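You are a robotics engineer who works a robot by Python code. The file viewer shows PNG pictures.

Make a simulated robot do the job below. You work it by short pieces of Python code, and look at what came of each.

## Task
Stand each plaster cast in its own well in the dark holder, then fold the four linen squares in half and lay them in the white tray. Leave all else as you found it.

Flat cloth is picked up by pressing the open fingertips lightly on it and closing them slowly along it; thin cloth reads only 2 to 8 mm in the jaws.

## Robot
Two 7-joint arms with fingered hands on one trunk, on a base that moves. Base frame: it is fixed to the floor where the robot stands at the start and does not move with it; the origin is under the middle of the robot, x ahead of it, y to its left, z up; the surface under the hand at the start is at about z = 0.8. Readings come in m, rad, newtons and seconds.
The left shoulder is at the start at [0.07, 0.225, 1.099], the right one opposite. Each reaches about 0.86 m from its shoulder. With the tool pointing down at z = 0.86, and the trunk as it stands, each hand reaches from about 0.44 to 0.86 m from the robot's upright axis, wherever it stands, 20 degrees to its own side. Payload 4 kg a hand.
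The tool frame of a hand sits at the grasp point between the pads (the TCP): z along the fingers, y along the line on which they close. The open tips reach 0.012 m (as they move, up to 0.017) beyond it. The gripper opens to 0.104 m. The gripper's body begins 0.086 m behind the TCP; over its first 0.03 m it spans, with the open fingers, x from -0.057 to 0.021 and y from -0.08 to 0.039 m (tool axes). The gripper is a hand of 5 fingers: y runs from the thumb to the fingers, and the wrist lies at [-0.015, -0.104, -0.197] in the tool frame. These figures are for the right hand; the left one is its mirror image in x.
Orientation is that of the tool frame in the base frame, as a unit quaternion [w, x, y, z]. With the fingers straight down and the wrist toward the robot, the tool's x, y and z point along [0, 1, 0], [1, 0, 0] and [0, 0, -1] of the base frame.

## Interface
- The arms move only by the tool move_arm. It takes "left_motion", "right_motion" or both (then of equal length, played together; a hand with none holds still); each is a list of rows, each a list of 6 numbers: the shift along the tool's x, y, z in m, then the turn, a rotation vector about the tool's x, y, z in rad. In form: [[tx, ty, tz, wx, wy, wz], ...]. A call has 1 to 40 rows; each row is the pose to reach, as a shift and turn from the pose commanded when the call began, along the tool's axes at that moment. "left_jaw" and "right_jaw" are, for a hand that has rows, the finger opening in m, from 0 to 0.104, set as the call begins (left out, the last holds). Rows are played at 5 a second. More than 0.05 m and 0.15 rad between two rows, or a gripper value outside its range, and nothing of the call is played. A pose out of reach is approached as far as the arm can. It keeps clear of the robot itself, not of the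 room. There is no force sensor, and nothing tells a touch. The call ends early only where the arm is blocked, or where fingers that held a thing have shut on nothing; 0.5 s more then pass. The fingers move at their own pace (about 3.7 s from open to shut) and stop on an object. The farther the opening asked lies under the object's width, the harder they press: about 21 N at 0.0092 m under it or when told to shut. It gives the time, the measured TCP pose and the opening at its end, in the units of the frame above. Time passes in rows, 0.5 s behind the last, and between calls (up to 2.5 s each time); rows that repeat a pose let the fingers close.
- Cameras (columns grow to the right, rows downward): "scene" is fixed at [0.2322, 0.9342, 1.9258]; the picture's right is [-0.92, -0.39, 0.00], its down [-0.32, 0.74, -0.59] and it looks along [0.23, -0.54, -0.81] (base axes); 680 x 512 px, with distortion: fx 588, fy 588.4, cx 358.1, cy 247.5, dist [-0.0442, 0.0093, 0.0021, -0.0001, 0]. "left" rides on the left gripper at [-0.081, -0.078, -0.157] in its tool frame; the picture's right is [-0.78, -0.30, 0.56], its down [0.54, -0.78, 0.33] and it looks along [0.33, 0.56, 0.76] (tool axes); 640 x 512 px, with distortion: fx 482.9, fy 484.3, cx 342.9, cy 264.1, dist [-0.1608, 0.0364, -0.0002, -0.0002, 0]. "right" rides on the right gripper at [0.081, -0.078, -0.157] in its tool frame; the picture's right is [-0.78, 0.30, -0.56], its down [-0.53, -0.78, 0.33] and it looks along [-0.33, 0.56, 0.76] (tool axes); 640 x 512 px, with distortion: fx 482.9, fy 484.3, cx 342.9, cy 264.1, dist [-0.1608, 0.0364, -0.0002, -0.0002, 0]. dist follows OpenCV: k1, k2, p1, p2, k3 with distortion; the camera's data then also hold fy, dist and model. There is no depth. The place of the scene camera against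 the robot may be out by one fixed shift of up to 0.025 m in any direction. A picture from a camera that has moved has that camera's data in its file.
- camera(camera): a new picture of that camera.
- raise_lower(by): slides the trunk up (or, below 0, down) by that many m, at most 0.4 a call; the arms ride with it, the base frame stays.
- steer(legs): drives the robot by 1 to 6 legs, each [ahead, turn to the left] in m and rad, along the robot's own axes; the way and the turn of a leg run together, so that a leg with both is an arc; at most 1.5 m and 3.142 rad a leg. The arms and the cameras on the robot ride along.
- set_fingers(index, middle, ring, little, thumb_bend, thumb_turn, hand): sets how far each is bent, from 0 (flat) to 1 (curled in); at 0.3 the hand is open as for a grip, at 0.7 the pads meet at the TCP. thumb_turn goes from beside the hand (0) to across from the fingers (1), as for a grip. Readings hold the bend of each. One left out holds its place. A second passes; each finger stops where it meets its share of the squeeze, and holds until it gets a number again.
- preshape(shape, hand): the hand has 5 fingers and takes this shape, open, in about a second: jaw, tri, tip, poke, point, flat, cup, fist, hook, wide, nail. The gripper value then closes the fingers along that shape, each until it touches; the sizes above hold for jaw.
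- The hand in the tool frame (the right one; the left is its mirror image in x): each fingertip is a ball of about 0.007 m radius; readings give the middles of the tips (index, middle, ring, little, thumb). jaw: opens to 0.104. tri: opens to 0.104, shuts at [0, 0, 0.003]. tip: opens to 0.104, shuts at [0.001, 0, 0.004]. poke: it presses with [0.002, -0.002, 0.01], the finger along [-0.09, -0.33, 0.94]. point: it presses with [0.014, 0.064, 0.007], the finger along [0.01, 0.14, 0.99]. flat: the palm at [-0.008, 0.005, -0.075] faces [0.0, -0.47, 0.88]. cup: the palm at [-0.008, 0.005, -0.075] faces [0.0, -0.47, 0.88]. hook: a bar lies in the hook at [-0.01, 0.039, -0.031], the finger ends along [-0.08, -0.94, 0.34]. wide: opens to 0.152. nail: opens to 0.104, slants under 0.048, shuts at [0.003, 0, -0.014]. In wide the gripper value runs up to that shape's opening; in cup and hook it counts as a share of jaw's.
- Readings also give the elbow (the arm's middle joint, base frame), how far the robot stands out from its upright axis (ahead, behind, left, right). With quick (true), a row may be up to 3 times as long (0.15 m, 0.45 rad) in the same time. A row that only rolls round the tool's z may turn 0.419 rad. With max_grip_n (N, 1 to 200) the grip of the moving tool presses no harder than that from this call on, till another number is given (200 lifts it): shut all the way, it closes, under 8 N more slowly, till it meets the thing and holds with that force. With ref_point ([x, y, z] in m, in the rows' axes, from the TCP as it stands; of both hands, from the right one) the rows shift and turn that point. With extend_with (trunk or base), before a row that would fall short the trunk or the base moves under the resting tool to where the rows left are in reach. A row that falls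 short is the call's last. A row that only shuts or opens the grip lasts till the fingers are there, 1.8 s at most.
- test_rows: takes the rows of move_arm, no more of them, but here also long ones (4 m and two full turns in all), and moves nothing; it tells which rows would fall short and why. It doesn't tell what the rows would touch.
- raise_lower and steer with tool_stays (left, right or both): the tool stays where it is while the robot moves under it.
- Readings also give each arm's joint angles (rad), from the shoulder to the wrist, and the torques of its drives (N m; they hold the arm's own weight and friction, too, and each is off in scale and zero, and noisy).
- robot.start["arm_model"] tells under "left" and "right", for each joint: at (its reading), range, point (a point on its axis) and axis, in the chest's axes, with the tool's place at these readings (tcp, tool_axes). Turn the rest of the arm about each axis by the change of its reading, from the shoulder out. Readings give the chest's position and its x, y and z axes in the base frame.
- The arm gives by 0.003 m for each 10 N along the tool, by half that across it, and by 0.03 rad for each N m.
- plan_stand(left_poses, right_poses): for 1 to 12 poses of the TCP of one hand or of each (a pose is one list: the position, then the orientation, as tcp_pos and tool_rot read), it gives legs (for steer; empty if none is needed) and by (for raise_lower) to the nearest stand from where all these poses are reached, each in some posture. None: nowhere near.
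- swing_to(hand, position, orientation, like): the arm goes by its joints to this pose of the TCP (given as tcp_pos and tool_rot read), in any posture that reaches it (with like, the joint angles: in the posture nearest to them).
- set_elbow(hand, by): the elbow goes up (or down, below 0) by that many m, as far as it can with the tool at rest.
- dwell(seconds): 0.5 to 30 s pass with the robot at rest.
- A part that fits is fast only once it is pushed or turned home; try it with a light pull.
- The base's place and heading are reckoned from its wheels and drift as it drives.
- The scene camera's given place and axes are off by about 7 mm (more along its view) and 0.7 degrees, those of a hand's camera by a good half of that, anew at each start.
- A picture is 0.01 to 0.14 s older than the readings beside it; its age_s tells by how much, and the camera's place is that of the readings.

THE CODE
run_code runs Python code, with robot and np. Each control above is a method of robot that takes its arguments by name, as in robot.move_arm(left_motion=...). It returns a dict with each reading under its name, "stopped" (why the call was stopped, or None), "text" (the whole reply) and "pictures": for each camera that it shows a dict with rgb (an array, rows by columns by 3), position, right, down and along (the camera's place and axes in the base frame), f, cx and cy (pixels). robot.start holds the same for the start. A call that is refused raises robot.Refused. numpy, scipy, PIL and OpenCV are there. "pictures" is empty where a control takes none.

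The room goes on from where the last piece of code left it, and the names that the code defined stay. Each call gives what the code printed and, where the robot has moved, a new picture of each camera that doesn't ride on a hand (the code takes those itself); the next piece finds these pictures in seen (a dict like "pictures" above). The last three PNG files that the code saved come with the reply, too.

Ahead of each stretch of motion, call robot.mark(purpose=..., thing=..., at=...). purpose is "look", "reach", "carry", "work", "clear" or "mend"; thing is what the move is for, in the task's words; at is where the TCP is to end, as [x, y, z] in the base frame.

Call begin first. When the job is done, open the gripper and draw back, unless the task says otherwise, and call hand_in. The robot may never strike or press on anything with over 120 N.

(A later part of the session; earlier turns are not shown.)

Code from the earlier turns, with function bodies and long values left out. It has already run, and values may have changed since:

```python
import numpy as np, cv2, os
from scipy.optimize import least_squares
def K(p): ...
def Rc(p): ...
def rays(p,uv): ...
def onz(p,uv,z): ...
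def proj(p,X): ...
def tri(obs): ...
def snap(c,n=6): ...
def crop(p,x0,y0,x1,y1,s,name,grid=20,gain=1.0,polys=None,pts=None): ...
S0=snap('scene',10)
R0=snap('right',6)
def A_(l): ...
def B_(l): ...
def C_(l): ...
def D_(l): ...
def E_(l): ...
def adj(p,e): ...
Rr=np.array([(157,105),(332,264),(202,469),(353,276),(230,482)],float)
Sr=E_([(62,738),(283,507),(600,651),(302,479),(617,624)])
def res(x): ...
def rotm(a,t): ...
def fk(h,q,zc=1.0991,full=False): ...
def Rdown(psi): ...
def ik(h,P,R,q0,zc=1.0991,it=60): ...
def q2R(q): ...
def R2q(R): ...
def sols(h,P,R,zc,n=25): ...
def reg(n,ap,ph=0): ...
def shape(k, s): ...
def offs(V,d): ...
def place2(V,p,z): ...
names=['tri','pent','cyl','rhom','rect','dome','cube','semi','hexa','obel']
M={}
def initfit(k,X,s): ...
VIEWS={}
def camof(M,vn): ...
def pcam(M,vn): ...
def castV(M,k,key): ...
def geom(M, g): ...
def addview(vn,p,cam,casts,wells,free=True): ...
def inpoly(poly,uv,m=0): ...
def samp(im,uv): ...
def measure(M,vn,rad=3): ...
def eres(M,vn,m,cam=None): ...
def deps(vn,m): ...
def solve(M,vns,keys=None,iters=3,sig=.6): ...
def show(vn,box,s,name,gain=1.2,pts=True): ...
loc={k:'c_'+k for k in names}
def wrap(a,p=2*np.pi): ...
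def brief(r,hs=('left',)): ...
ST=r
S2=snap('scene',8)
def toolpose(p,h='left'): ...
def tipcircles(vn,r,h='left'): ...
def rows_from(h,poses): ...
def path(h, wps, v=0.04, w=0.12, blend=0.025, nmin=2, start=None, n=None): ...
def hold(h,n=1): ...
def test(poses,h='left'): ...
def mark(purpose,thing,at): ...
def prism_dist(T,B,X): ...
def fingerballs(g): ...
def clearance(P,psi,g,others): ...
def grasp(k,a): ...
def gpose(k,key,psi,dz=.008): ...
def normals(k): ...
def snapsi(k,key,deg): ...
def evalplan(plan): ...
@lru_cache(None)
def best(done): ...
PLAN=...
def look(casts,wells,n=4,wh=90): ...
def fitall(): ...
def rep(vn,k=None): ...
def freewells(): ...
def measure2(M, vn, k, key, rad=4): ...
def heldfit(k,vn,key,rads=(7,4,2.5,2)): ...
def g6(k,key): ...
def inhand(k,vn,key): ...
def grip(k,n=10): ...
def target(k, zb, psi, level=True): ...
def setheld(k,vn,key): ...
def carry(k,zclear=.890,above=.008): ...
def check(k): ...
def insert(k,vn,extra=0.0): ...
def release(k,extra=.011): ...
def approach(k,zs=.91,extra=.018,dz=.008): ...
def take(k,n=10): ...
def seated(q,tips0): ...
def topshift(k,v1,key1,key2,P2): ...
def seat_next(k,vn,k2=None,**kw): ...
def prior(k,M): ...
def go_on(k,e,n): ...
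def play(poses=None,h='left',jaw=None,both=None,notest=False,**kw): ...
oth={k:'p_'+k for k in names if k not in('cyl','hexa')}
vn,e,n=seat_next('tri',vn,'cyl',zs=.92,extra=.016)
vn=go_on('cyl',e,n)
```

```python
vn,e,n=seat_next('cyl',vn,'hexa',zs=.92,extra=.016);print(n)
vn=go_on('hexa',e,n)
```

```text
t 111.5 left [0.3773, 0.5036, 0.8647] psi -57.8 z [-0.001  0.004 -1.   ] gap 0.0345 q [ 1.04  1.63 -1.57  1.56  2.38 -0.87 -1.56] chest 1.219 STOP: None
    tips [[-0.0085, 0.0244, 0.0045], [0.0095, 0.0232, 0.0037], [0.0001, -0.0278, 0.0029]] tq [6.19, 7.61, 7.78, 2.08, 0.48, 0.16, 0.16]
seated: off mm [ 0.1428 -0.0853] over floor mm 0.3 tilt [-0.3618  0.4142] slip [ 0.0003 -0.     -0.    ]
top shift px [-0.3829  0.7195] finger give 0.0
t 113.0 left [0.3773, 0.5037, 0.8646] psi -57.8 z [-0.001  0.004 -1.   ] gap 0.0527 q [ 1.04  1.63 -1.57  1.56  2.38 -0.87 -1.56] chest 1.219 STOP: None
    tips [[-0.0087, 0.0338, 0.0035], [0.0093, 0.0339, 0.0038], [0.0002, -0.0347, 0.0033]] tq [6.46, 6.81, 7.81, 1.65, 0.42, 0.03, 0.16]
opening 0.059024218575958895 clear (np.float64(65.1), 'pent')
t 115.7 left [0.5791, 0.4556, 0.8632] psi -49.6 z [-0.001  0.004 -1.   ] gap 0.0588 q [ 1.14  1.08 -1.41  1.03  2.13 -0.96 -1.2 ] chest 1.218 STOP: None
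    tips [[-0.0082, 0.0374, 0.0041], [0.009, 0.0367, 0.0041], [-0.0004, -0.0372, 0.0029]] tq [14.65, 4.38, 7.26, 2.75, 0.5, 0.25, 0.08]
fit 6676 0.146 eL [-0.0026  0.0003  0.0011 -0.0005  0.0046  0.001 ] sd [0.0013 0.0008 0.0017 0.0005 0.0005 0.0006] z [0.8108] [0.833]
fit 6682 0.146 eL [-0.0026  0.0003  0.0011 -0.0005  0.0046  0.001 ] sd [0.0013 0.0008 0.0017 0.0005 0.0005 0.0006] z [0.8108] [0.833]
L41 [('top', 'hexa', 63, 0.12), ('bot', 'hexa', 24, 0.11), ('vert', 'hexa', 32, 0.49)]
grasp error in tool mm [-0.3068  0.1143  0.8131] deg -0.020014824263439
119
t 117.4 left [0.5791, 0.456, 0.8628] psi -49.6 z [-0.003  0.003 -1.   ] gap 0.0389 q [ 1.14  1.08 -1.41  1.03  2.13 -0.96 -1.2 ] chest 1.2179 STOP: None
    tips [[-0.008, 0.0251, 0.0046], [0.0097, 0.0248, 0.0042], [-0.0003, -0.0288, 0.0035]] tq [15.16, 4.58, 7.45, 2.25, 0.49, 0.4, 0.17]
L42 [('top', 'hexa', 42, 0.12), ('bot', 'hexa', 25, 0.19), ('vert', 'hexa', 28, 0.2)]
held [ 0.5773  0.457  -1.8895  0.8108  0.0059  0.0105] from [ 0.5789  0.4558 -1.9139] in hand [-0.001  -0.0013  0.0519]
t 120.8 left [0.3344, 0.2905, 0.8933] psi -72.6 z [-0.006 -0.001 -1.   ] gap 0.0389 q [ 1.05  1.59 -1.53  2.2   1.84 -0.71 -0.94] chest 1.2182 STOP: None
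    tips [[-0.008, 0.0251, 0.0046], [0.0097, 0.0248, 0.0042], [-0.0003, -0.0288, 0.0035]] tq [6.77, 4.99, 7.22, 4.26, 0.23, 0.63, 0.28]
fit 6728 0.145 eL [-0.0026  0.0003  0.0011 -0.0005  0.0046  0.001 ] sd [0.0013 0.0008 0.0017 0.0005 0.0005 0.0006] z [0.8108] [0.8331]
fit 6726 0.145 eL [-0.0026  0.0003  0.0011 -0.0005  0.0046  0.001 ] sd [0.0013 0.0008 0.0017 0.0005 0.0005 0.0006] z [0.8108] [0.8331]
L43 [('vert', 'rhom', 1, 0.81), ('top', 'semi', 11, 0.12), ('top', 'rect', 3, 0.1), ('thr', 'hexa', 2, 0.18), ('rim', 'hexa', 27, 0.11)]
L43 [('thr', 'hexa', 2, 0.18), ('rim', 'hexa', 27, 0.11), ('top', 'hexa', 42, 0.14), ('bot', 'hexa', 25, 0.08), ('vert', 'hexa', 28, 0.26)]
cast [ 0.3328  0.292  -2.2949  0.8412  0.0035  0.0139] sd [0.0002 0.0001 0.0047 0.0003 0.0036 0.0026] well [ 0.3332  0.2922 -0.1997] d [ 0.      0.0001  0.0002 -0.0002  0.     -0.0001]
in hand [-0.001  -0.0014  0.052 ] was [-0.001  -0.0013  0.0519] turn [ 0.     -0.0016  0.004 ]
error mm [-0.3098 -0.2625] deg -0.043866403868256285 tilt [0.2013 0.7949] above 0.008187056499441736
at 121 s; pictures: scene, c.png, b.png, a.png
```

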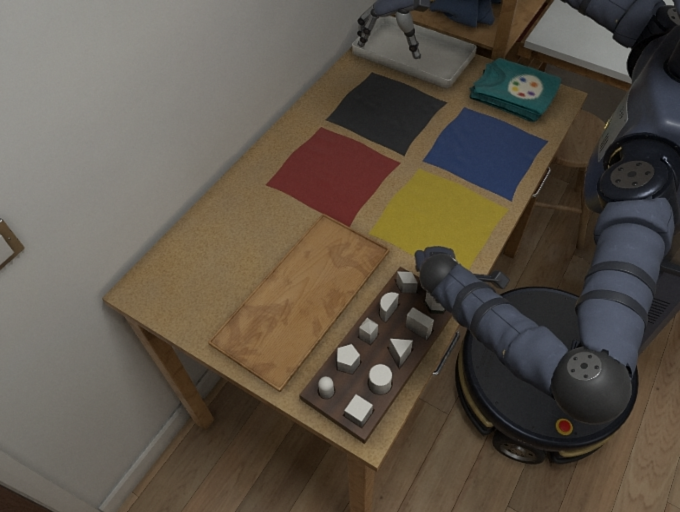

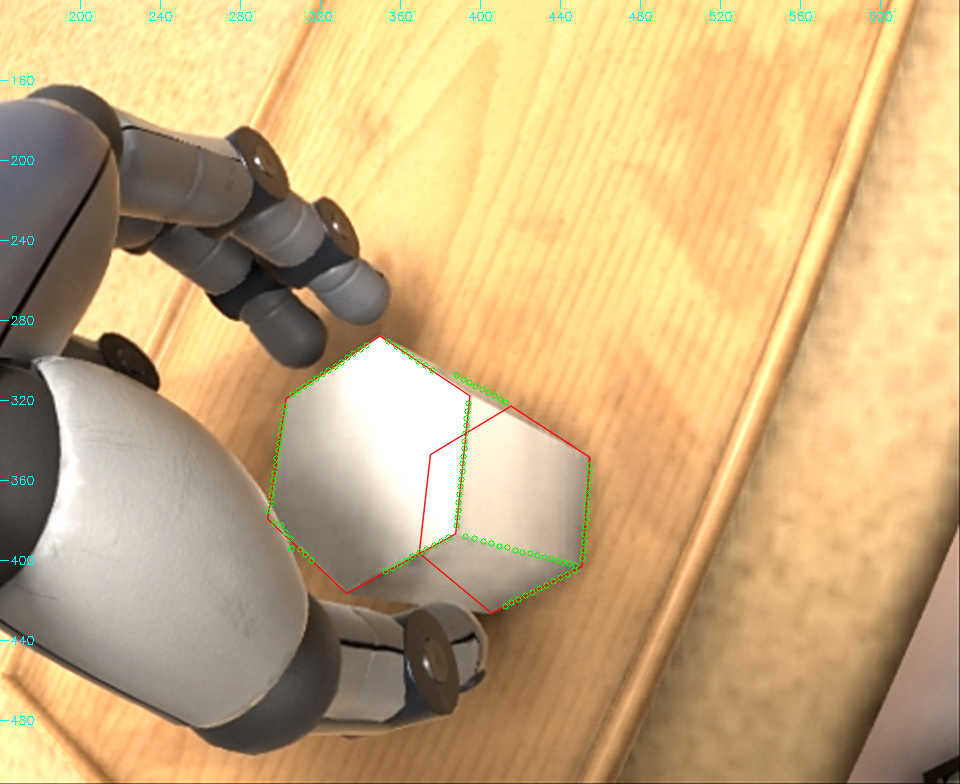

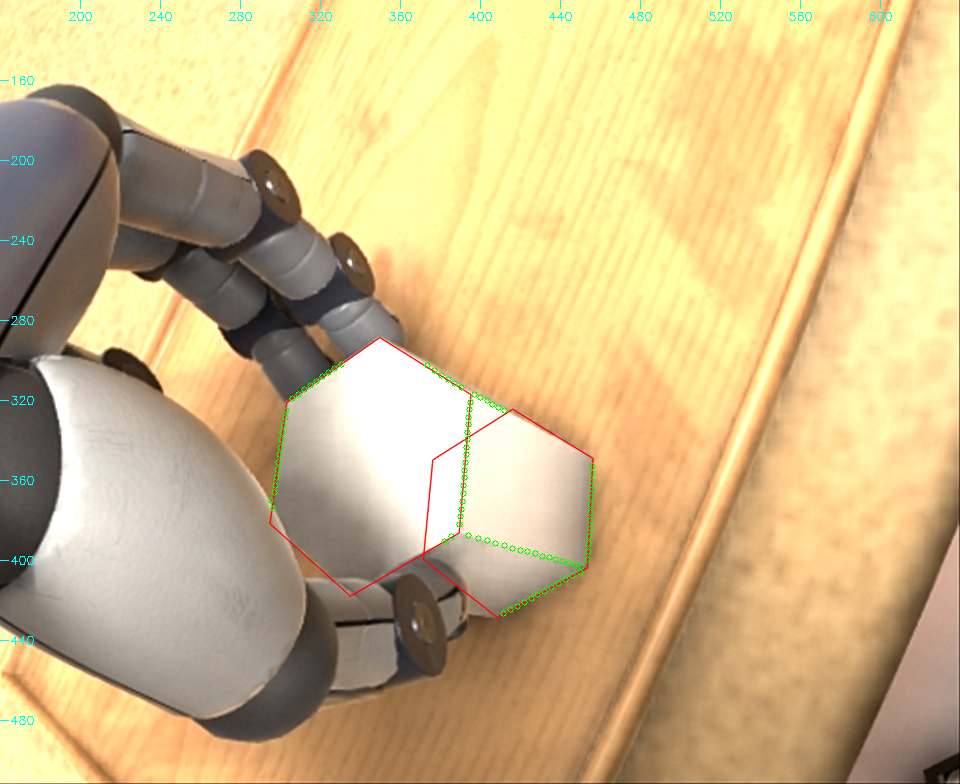

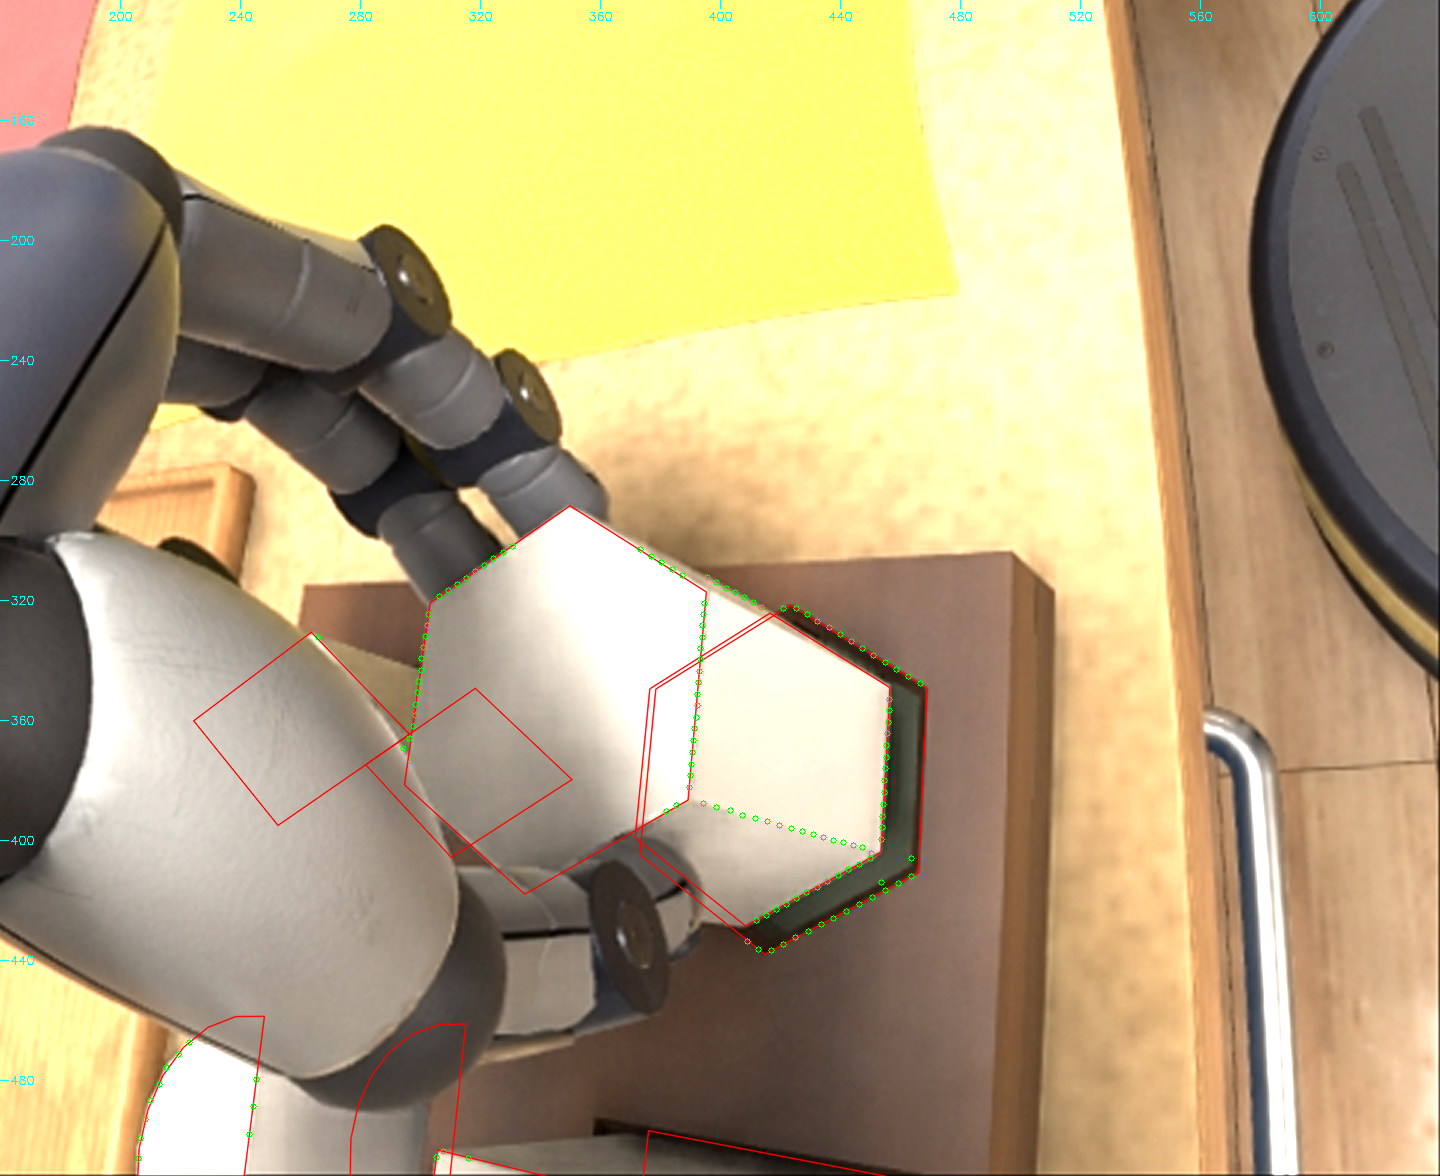

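```python
seat_next('hexa',vn)
S5=snap('scene',12);R5=snap('right',6);L5=snap('left',4);ST5=ST
crop(S5,250,0,600,300,4,'a.png',gain=1.4)
crop(R5,0,0,640,512,2,'b.png',grid=40,gain=1.1)
crop(L5,0,0,640,512,2,'c.png',grid=40,gain=1.0)
print(ST['text'])
```

```text
t 122.1 left [0.3353, 0.2914, 0.8715] psi -72.6 z [-0.006 -0.001 -1.   ] gap 0.0366 q [ 1.02  1.56 -1.56  2.16  1.83 -0.66 -0.97] chest 1.2182 STOP: None
    tips [[-0.0085, 0.0254, 0.0038], [0.0097, 0.0248, 0.0042], [0.0002, -0.0292, 0.0027]] tq [5.9, 5.11, 6.56, 4.02, 0.24, 0.64, 0.12]
seated: off mm [0.5293 0.5092] over floor mm 0.3 tilt [-0.1685  0.688 ] slip [-0.0001  0.0003 -0.0001]
top shift px [0.1223 0.3546] finger give 0.0007999999999999999
t 123.6 left [0.3355, 0.2915, 0.872] psi -72.6 z [-0.004  0.001 -1.   ] gap 0.0542 q [ 1.02  1.56 -1.55  2.16  1.83 -0.66 -0.97] chest 1.2182 STOP: None
    tips [[-0.009, 0.0346, 0.0041], [0.0087, 0.0342, 0.0045], [0.0009, -0.0357, 0.0023]] tq [6.33, 5.06, 6.56, 3.81, 0.25, 0.44, 0.17]
t: 123.6
left_tcp_pos: [0.3355, 0.2915, 0.872]
left_tool_rot: [-0.001, 0.988, 0.151, -0.002]
left_finger_gap: 0.0542
left_shape: tri
left_bend: [0.49, 0.49, 0.97, 0.97, 0.48, 1.0]
left_fingertips: [[-0.009, 0.0346, 0.0041], [0.0087, 0.0342, 0.0045], [0.0252, -0.007, -0.0574], [0.0357, -0.0075, -0.0636], [0.0009, -0.0357, 0.0023]]
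left_joint angles: [1.016, 1.56, -1.553, 2.162, 1.826, -0.663, -0.969]
left_joint torques: [6.33, 5.06, 6.56, 3.81, 0.25, 0.44, 0.17]
left_elbow: [0.09, 0.555, 1.206]
right_tcp_pos: [0.5826, -0.0321, 1.1769]
right_tool_rot: [-0.001, 0.706, 0.708, -0.001]
right_finger_gap: 0.1037
right_shape: jaw
right_bend: [0.3, 0.3, 0.3, 0.3, 0.3, 0.97]
right_fingertips: [[0.0058, 0.0584, 0.0033], [-0.0111, 0.0582, 0.0042], [-0.0284, 0.0587, -0.0009], [-0.0431, 0.0568, -0.0197], [-0.0003, -0.0596, 0.0021]]
right_joint angles: [1.74, 0.367, -1.311, 1.613, -2.009, 1.66, -1.974]
right_joint torques: [17.57, -0.09, 7.23, -1.11, -0.72, -0.35, -0.11]
right_elbow: [0.38, -0.325, 1.277]
left joints allow a turn about the tool's z of: [3.142, -0.349]
trunk travel left (down, up): [-0.714, 0.226]
robot x, y, heading: [-0.002, -0.0008, 0.002]
stands out: [0.66, 0.27, 0.62, 0.4]
chest position: [0.0002, 0.0001, 1.2182]
chest axes: [[1.0, 0.0, -0.0002], [0.0, 1.0, -0.0002], [0.0002, 0.0002, 1.0]]
at 124 s; pictures: scene, a.png, b.png, c.png
```

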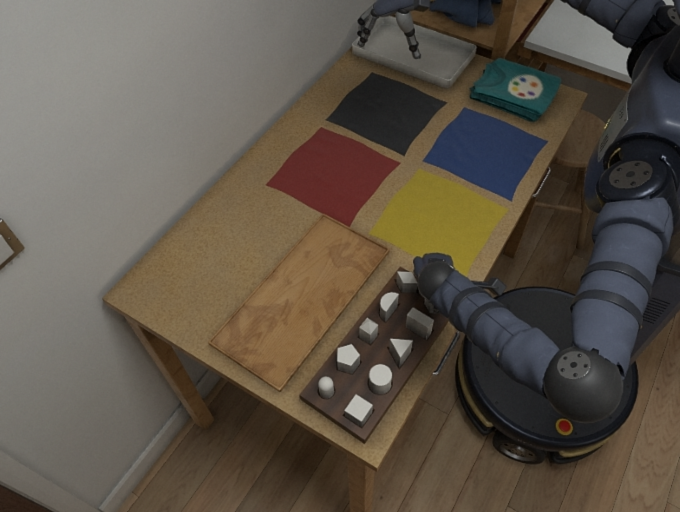

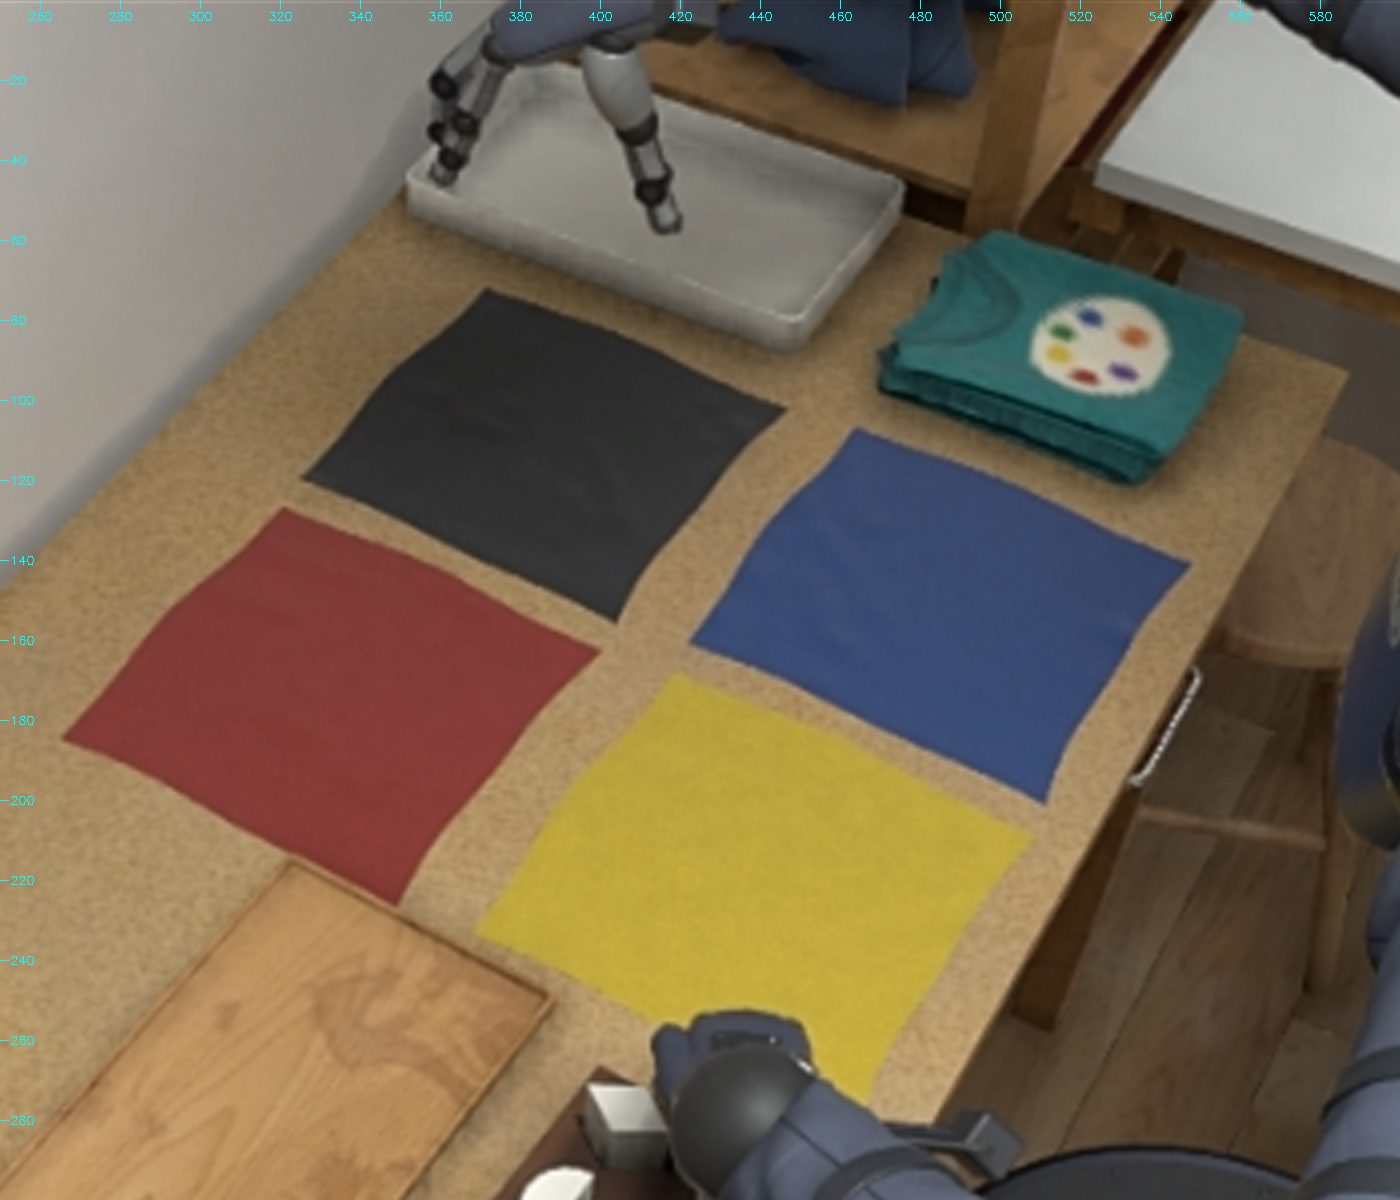

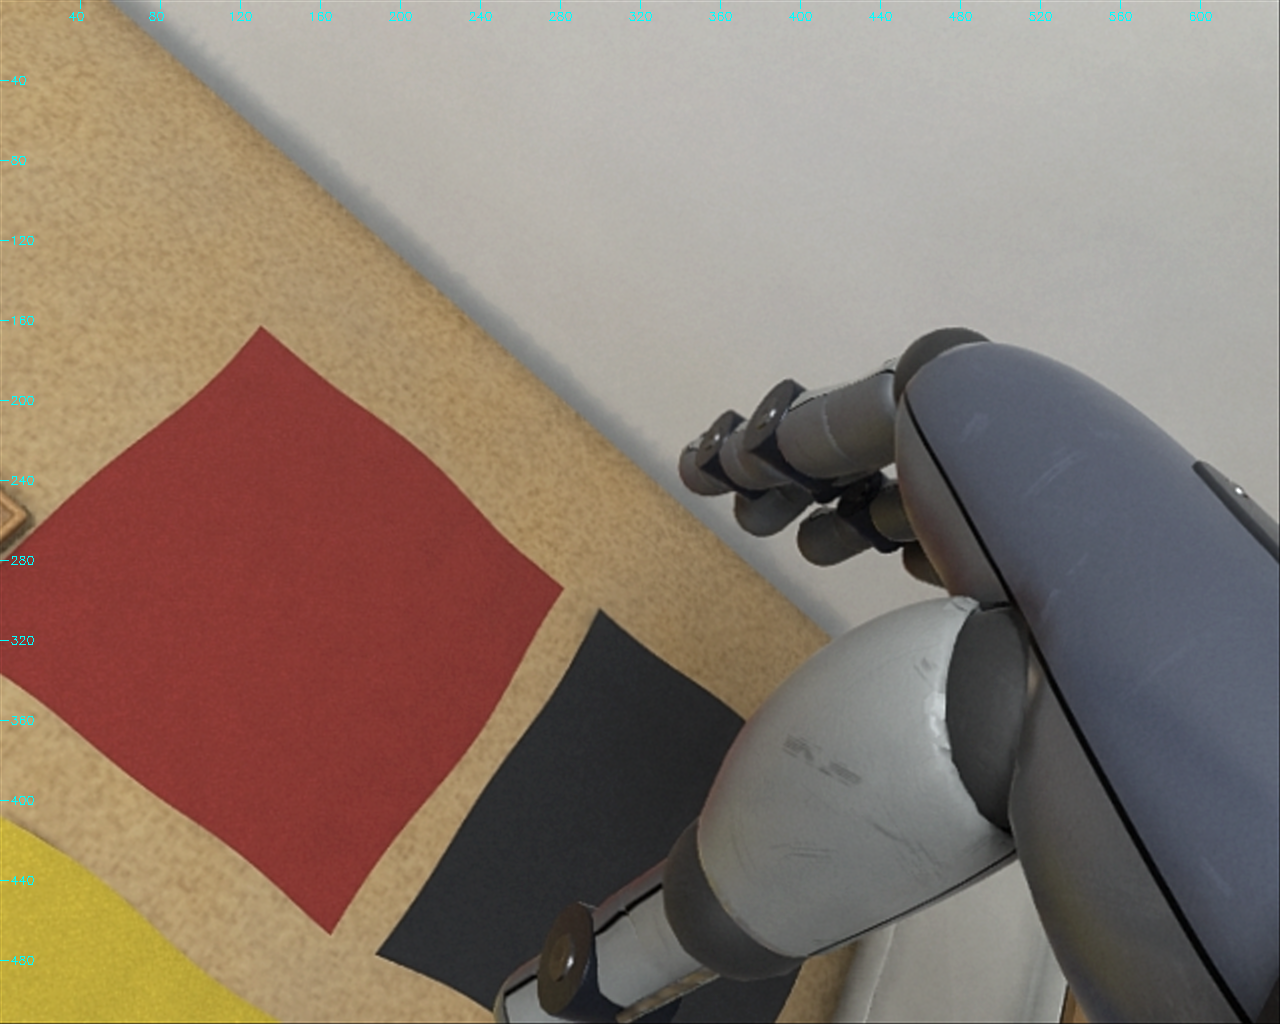

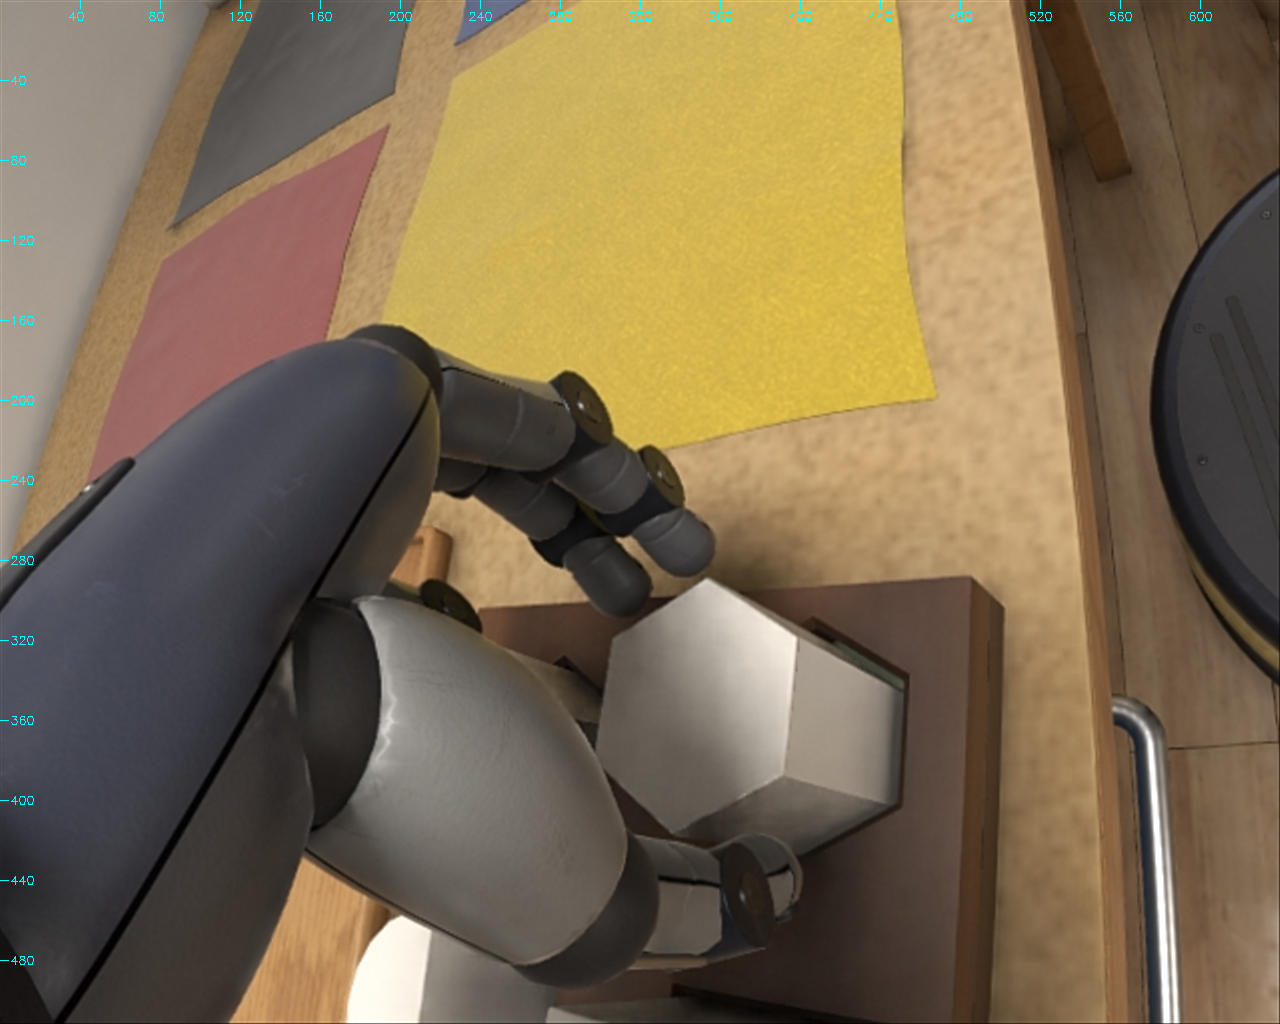

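```python
Sa=adj(S5,M['eS']);print(M['eS'])
addview('L44',L5,'L',loc,[]);VIEWS['L44']['st']=ST
def F_(l):return np.array(l,float)/2
SC=dict(red=E_([(62,738),(283,507),(600,651),(398,905)]),black=E_([(302,479),(487,288),(789,409),(617,624)]),blue=E_([(689,641),(855,427),(1191,564),(1046,804)]),yellow=E_([(475,935),(676,671),(1033,836)]))
La5=adj(L5,M['eL'])
print('yellow near-left',tri([(La5,F_([(936,398)])),(pcam(M,'L43'),np.array([(958,293)])/3+[160,120]),(pcam(M,'L11'),np.array([(1421,213)])/3+[160,120]),(Sa,np.array([(1060,327)])/4+[200,200])]))
print('yellow far-left',tri([(pcam(M,'L17'),np.array([(662,276)])/2+[160,120]),(pcam(M,'L33'),np.array([(881,331)])/2+[160,120]),(Sa,SC['yellow'][:1])]))
print('red near-left',tri([(pcam(M,'L17'),np.array([(536,165)])/2+[160,120]),(pcam(M,'L33'),np.array([(664,305)])/2+[160,120]),(Sa,SC['red'][3:])]))
print('red far-left',tri([(pcam(M,'L2'),F_([(1093,40)])),(Sa,SC['red'][:1])]))
for nm,uv,s in(('red nr',(388,125),SC['red'][2]),('red fr',(163,261),SC['red'][1]),('black nl',(394,93),SC['black'][3]),('black fl',(171,229),SC['black'][0]),('yel fr',(454,78),SC['yellow'][1]),('blue fl',(454,45),SC['blue'][0])):
    print(nm,tri([(La5,F_([uv])),(Sa,[s])]))
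top=onz(La5,F_([(972,577)]),M['zh'][0])[0];d=rays(La5,F_([(1003,607)]))[0];C=La5['position'];t=((top-C)[:2]@d[:2])/(d[:2]@d[:2]);print('holder foot',C+t*d,top)
R5p=F_([(261,326),(563,588),(331,935),(600,609),(376,954)])
for a,b,c in zip(R5p,Rr,Sr):print(tri([(R5,[a]),(R0,[b]),(Sa,[c])]))
```

```text
[-0.0028  0.0064  0.0132 -0.0096 -0.0028 -0.0026]
yellow near-left (array([0.2949, 0.2033, 0.8094]), [0.0007610437749104302, 0.0006305083561277605, 0.0009717646559569182, 0.0018983777552605658])
yellow far-left (array([0.5433, 0.1607, 0.8063]), [0.0007531218181162573, 0.000618217817509486, 0.0012405507823780048])
red near-left (array([0.5911, 0.1609, 0.8083]), [0.0008156599337624869, 0.0005482912116056449, 0.0010809547284511968])
red far-left (array([0.8385, 0.1221, 0.8082]), [3.927155379600295e-05, 3.9271553796061686e-05])
red nr (array([ 0.5569, -0.0849,  0.8039]), [0.0003360280576650292, 0.0003360280576651309])
red fr (array([ 0.8039, -0.1262,  0.8029]), [0.0001078443768210926, 0.00010784437682112487])
black nl (array([ 0.5554, -0.1108,  0.8045]), [0.00024417596707457646, 0.00024417596707454334])
black fl (array([ 0.8035, -0.1557,  0.8037]), [0.00014435549114805277, 0.0001443554911480005])
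yel fr (array([ 0.5063, -0.0869,  0.8037]), [0.0006196941470383221, 0.0006196941470383902])
blue fl (array([ 0.5071, -0.1134,  0.8057]), [0.0007337817758120761, 0.0007337817758120921])
holder foot [0.2886 0.2652 0.8088] [0.2885 0.2652 0.8331]
(array([0.8342, 0.1245, 0.8088]), [0.0019457233600700722, 0.0018936936084565635, 0.003602770053731761])
(array([ 0.7957, -0.117 ,  0.8092]), [0.001841444202872933, 0.0028077381615890257, 0.004507327186191901])
(array([ 0.5513, -0.0752,  0.8148]), [0.001747878152992655, 0.0011220391196774455, 0.0026665296565081464])
(array([ 0.7948, -0.1439,  0.8131]), [0.0014439519458188327, 0.002132541135635935, 0.003544008254104564])
(array([ 0.5509, -0.1012,  0.8153]), [0.0005277395440914874, 0.0009356213760695446, 0.0013477217320185246])
at 124 s; pictures: none, as the robot has not moved
```

```python
OB=[[(La5,F_([(936,398)])),(pcam(M,'L43'),np.array([(958,293)])/3+[160,120]),(pcam(M,'L11'),np.array([(1421,213)])/3+[160,120]),('S',np.array([(1060,327)])/4+[200,200])],
[(pcam(M,'L17'),np.array([(662,276)])/2+[160,120]),(pcam(M,'L33'),np.array([(881,331)])/2+[160,120]),('S',SC['yellow'][:1])],
[(pcam(M,'L17'),np.array([(536,165)])/2+[160,120]),(pcam(M,'L33'),np.array([(664,305)])/2+[160,120]),('S',SC['red'][3:])],
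[(pcam(M,'L2'),F_([(1093,40)])),('S',SC['red'][:1]),('R5',R5p[0:1]),('R0',Rr[0:1])],
[(La5,F_([(388,125)])),('S',SC['red'][2:3]),('R5',R5p[2:3]),('R0',Rr[2:3])],
[(La5,F_([(163,261)])),('S',SC['red'][1:2]),('R5',R5p[1:2]),('R0',Rr[1:2])],
[(La5,F_([(394,93)])),('S',SC['black'][3:4]),('R5',R5p[4:5]),('R0',Rr[4:5])],
[(La5,F_([(171,229)])),('S',SC['black'][0:1]),('R5',R5p[3:4]),('R0',Rr[3:4])],
[(La5,F_([(454,78)])),('S',SC['yellow'][1:2])],[(La5,F_([(454,45)])),('S',SC['blue'][0:1])]]
anch=np.vstack([castV(M,k,'c_'+k)[0].mean(0) for k in names]+[np.r_[M['w_'+k][:2],.82] for k in names]);auv=proj(Sa,anch)
def res(x):
    c={'S':adj(S5,x[:6]),'R5':adj(R5,x[6:12]),'R0':adj(R0,x[6:12])};r=[x[:3]/.015,x[3:6]/.012,x[6:9]/.003,x[9:12]/.006,((proj(c['S'],anch)-auv)/.3).ravel()]
    for i,o in enumerate(OB):
        X=np.r_[x[13+2*i:15+2*i],x[12]]
        for p,uv in o:r.append((proj(c[p] if isinstance(p,str) else p,X)-uv).ravel()/(.5 if isinstance(p,str) else 1.))
    return np.concatenate(r)
x0=np.r_[M['eS'],np.zeros(6),.807,np.concatenate([onz(o[0][0],o[0][1],.807)[0,:2] for o in OB])]
s=least_squares(res,x0,loss='soft_l1');x=s.x;print(x[:13],np.sqrt(np.mean(s.fun[12:]**2)))
eS2=x[:6].copy();M['eR']=x[6:12].copy();ZT=x[12];Sa=adj(S5,eS2)
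SC['yellow']=np.vstack([SC['yellow'][:3],np.array([(1060,327)])/4+[200,200]])
COR={k:onz(Sa,v,ZT)[:,:2] for k,v in SC.items()}
for k,v in COR.items():print(k,v.round(4).tolist(),'centre',v.mean(0),'sides',np.linalg.norm(v-np.roll(v,1,0),axis=1))
crop(S5,340,0,500,100,9,'a.png',gain=1.4);crop(S0,340,0,500,100,9,'b.png',gain=1.4)
crop(S2,440,0,680,420,3,'c.png',gain=2.0)
```

```text
[-0.0005  0.0043  0.0135 -0.0114 -0.0046 -0.0019  0.0027 -0.0021  0.0008 -0.0017  0.0067  0.0013  0.8054] 0.4906258827438624
red [[0.8401, 0.1205], [0.8025, -0.1228], [0.5566, -0.0821], [0.5929, 0.1583]] centre [0.698  0.0185] sides [0.2501 0.2462 0.2493 0.2431]
black [[0.8024, -0.1531], [0.7648, -0.3936], [0.5178, -0.354], [0.555, -0.109]] centre [ 0.66   -0.2524] sides [0.2513 0.2435 0.2502 0.2478]
blue [[0.5068, -0.1132], [0.4694, -0.3544], [0.2224, -0.314], [0.2588, -0.0706]] centre [ 0.3643 -0.213 ] sides [0.2516 0.2441 0.2503 0.2461]
yellow [[0.5423, 0.1608], [0.5055, -0.0849], [0.2597, -0.0426], [0.2944, 0.1991]] centre [0.4005 0.0581] sides [0.2508 0.2485 0.2495 0.2442]
at 124 s; pictures: a.png, b.png, c.png
```

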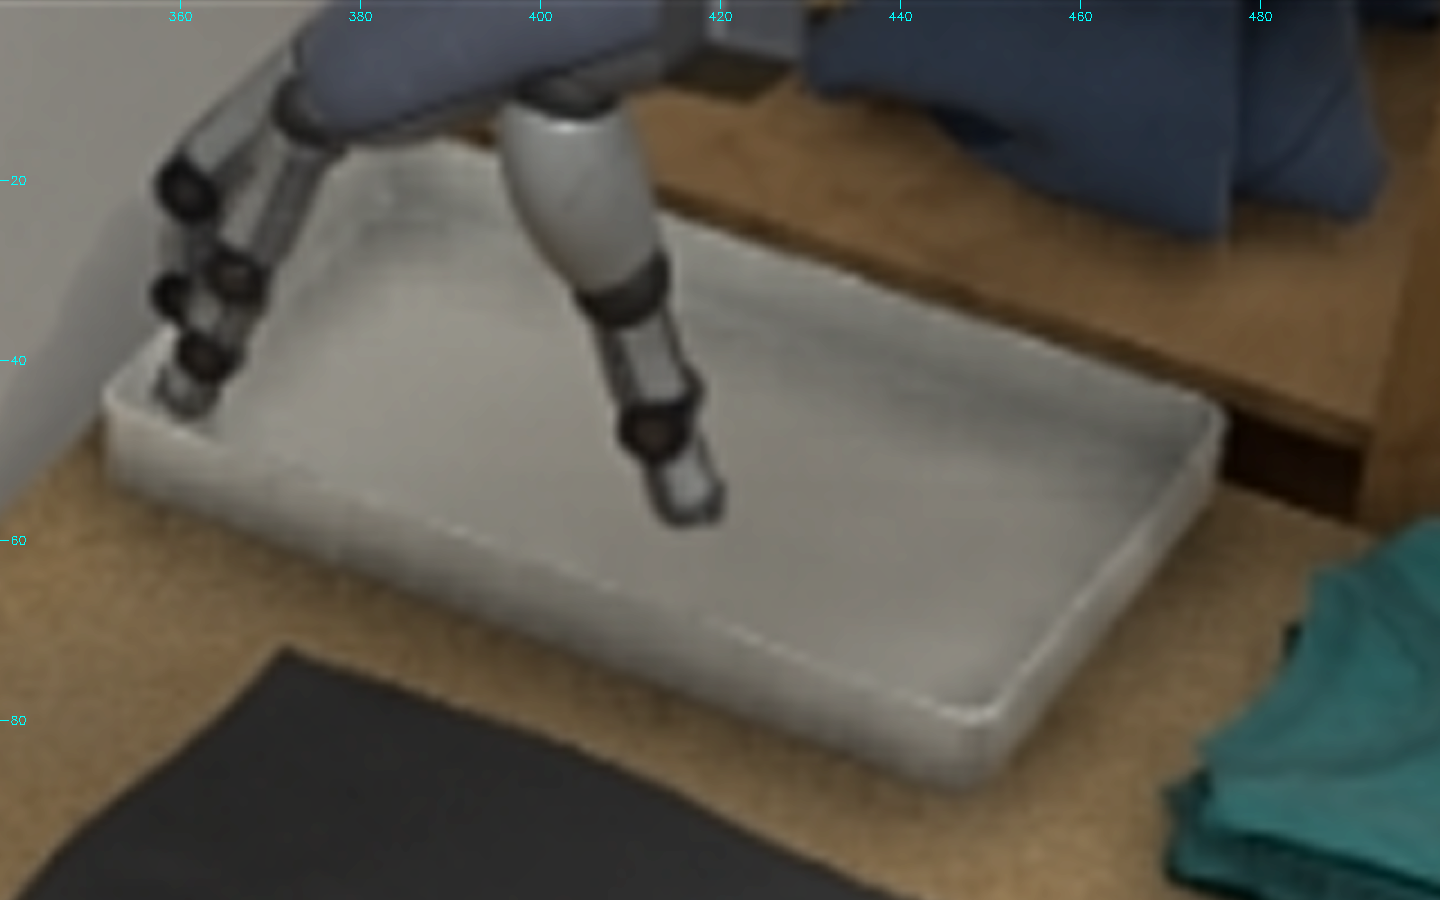

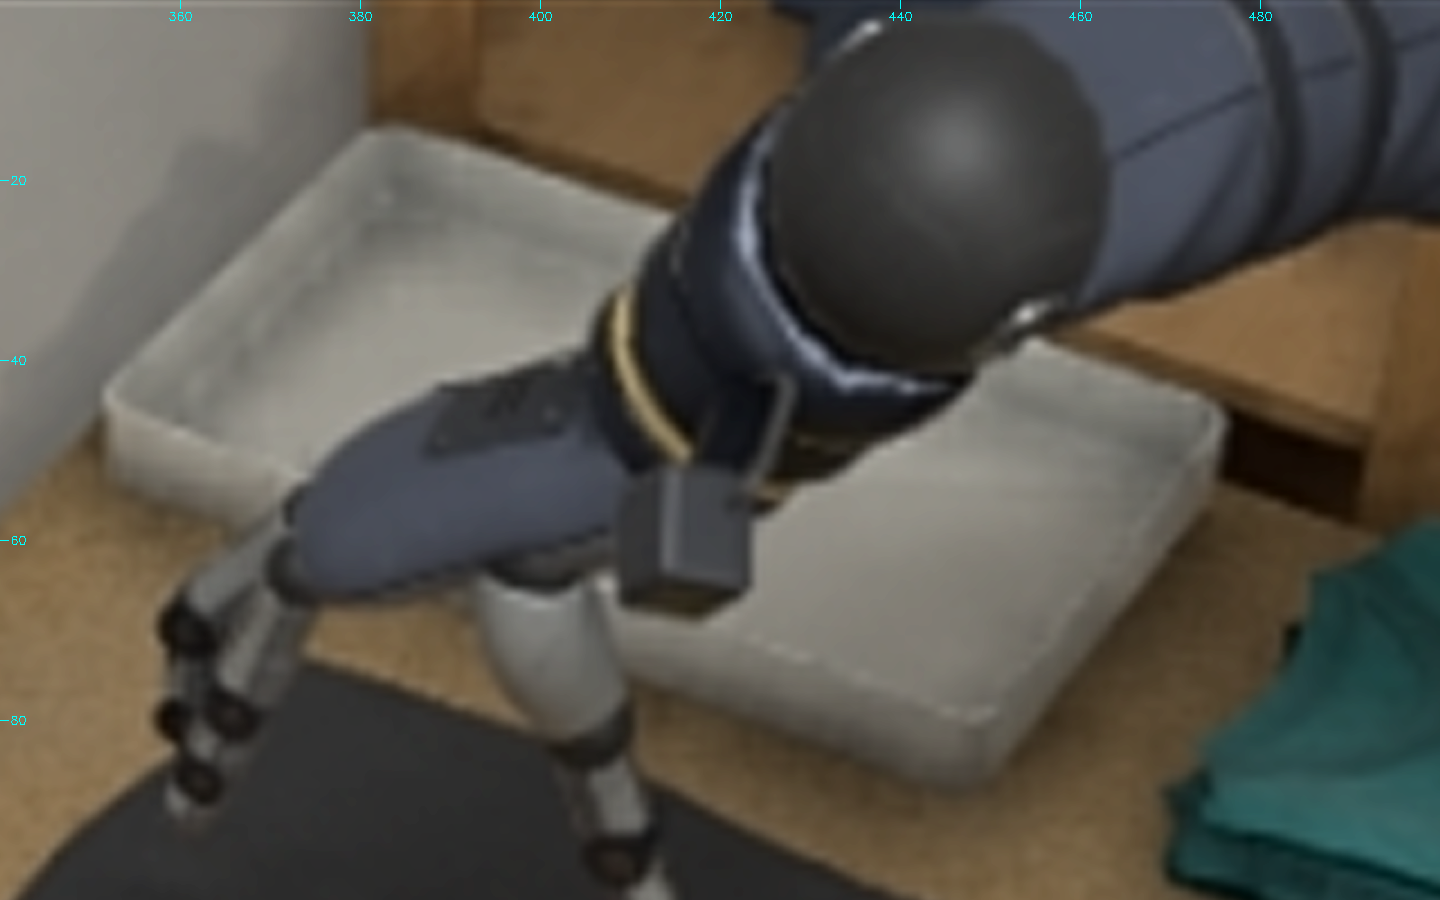

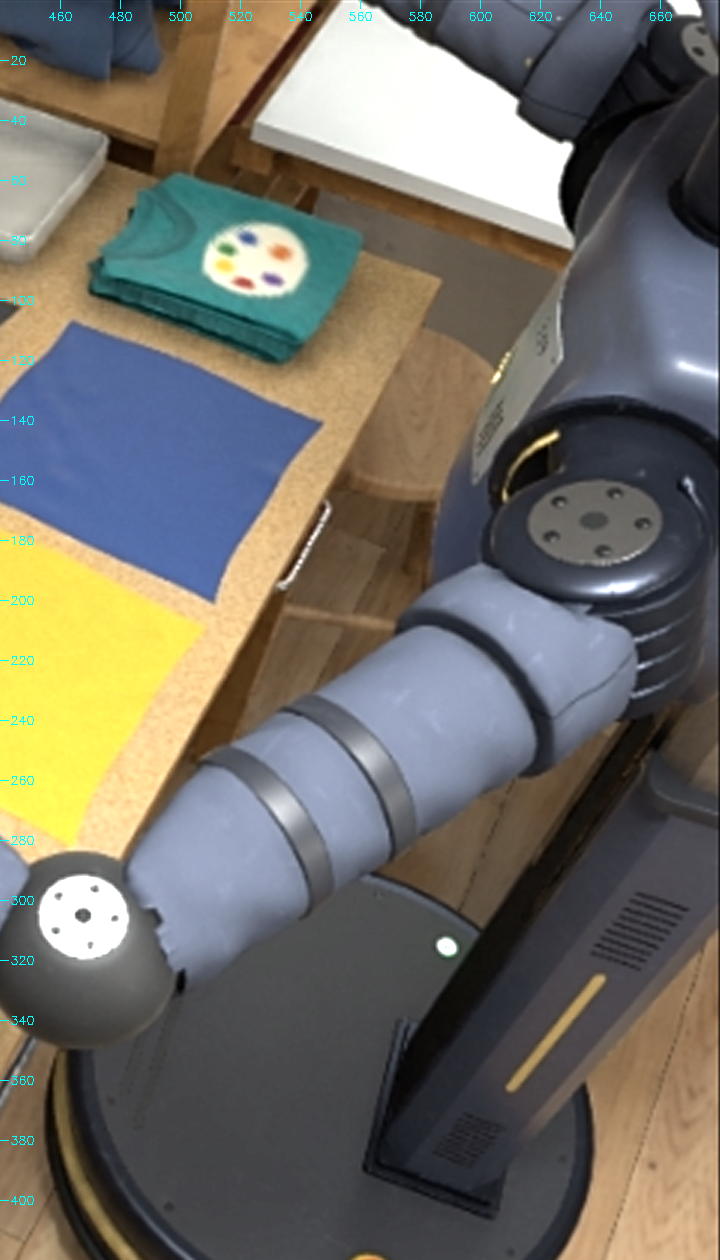

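```python
TH=np.radians(-8.9);EX=np.array([np.cos(TH),np.sin(TH)]);EY=np.array([-np.sin(TH),np.cos(TH)])
def tab(P):P=np.array(P,float);return np.stack([P[...,:2]@EX,P[...,:2]@EY],-1)
def untab(u,v,z=None):
    p=u*EX+v*EY;return p if z is None else np.r_[p,z]
for k,v in COR.items():print(k,tab(v).round(4).tolist(),tab(v.mean(0)))
def G_(l):return np.array(l,float)/9+[340,0]
foot=onz(Sa,G_([(965,790)]),ZT)[0];print('tray foot',tab(foot))
for h in(.03,.04,.05):print(h,tab(onz(Sa,G_([(92,403),(385,118),(1232,408),(985,728),(968,718)]),ZT+h)).round(3).tolist())
print('tray side foot',tab(onz(Sa,G_([(200,520),(700,700),(1120,620)]),ZT)))
print('table corners',tab(onz(Sa,[(587,93),(106,298),(378,466),(340,55)],ZT)))
print('table right edge',tab(onz(Sa,G_([(1230,480),(1360,530)]),ZT)))
print('leg foot',tab(onz(Sa,E_([(1012,1012),(1050,1030)]),0)),tab(onz(La5,F_([(1097,182),(1130,173)]),0)))
print('stool foot',tab(onz(Sa,E_([(1322,992)]),0)))
for z in(.45,.55,.65):print('stool seat',z,tab(onz(Sa,E_([(1320,665),(1330,435),(1225,620)]),z)).round(3).tolist())
print('base rim',[tab(onz(Sa,[(457,370),(548,288),(637,385)],z)).round(3).tolist() for z in(.2,.28)])
for z in(.5,.6,.7,.8):print('shelf post',z,tab(onz(Sa,[(491,50),(503,55),(394,16)],z)).round(3).tolist(),'easel',tab(onz(Sa,[(524,46)],z)).round(3).tolist())
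print('shirt',tab(onz(Sa,E_([(878,385),(1135,487)]),ZT)),tab(onz(Sa,E_([(895,345),(1150,455),(1243,312),(995,232)]),ZT+.04)))
print('wood board',tab(onz(Sa,E_([(293,860),(553,997)]),ZT+.008)),'holder',tab(top))
```

```text
red [[0.8113, 0.249], [0.8118, 0.0028], [0.5626, 0.005], [0.5612, 0.2481]] [0.6867 0.1262]
black [[0.8164, -0.0271], [0.8165, -0.2706], [0.5663, -0.2696], [0.5652, -0.0218]] [ 0.6911 -0.1473]
blue [[0.5182, -0.0334], [0.5185, -0.2775], [0.2683, -0.2758], [0.2666, -0.0297]] [ 0.3929 -0.1541]
yellow [[0.5109, 0.2428], [0.5126, -0.0057], [0.2631, -0.0019], [0.2601, 0.2422]] [0.3867 0.1193]
tray foot [ 0.595  -0.3257]
0.03 [[0.919, -0.313], [0.921, -0.508], [0.595, -0.515], [0.59, -0.321], [0.596, -0.323]]
0.04 [[0.911, -0.301], [0.913, -0.495], [0.591, -0.501], [0.585, -0.309], [0.592, -0.311]]
0.05 [[0.904, -0.29], [0.906, -0.481], [0.586, -0.488], [0.58, -0.297], [0.587, -0.299]]
tray side foot [[ 0.8763 -0.3132]
 [ 0.6885 -0.3197]
 [ 0.591  -0.4305]]
table corners [[ 0.2445 -0.5233]
 [ 0.9079  0.699 ]
 [ 0.2178  0.686 ]
 [ 0.9408 -0.289 ]]
table right edge [[ 0.5927 -0.5187]
 [ 0.544  -0.5175]]
leg foot [[ 0.3169 -0.4787]
 [ 0.2761 -0.4788]] [[ 0.3157 -0.48  ]
 [ 0.2741 -0.4801]]
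stool foot [[ 0.0622 -0.668 ]]
stool seat 0.45 [[0.187, -0.615], [0.279, -0.902], [0.276, -0.622]]
stool seat 0.55 [[0.181, -0.508], [0.266, -0.775], [0.263, -0.514]]
stool seat 0.65 [[0.174, -0.401], [0.253, -0.648], [0.25, -0.406]]
base rim [[[0.231, 0.158], [0.102, -0.277], [-0.265, -0.093]], [[0.225, 0.195], [0.101, -0.219], [-0.249, -0.044]]]
shelf post 0.5 [[0.694, -0.975], [0.641, -0.971], [1.131, -0.971]] easel [[0.594, -1.07]]
shelf post 0.6 [[0.651, -0.838], [0.602, -0.835], [1.057, -0.835]] easel [[0.558, -0.927]]
shelf post 0.7 [[0.608, -0.702], [0.563, -0.698], [0.983, -0.698]] easel [[0.523, -0.783]]
shelf post 0.8 [[0.565, -0.565], [0.523, -0.562], [0.909, -0.562]] easel [[0.487, -0.64]]
shirt [[ 0.5244 -0.3266]
 [ 0.3287 -0.326 ]] [[ 0.5171 -0.325 ]
 [ 0.3234 -0.3146]
 [ 0.3239 -0.4919]
 [ 0.5104 -0.4802]]
wood board [[0.6293 0.2581]
 [0.4468 0.2619]] holder [0.244  0.3066]
at 124 s; pictures: none, as the robot has not moved
```

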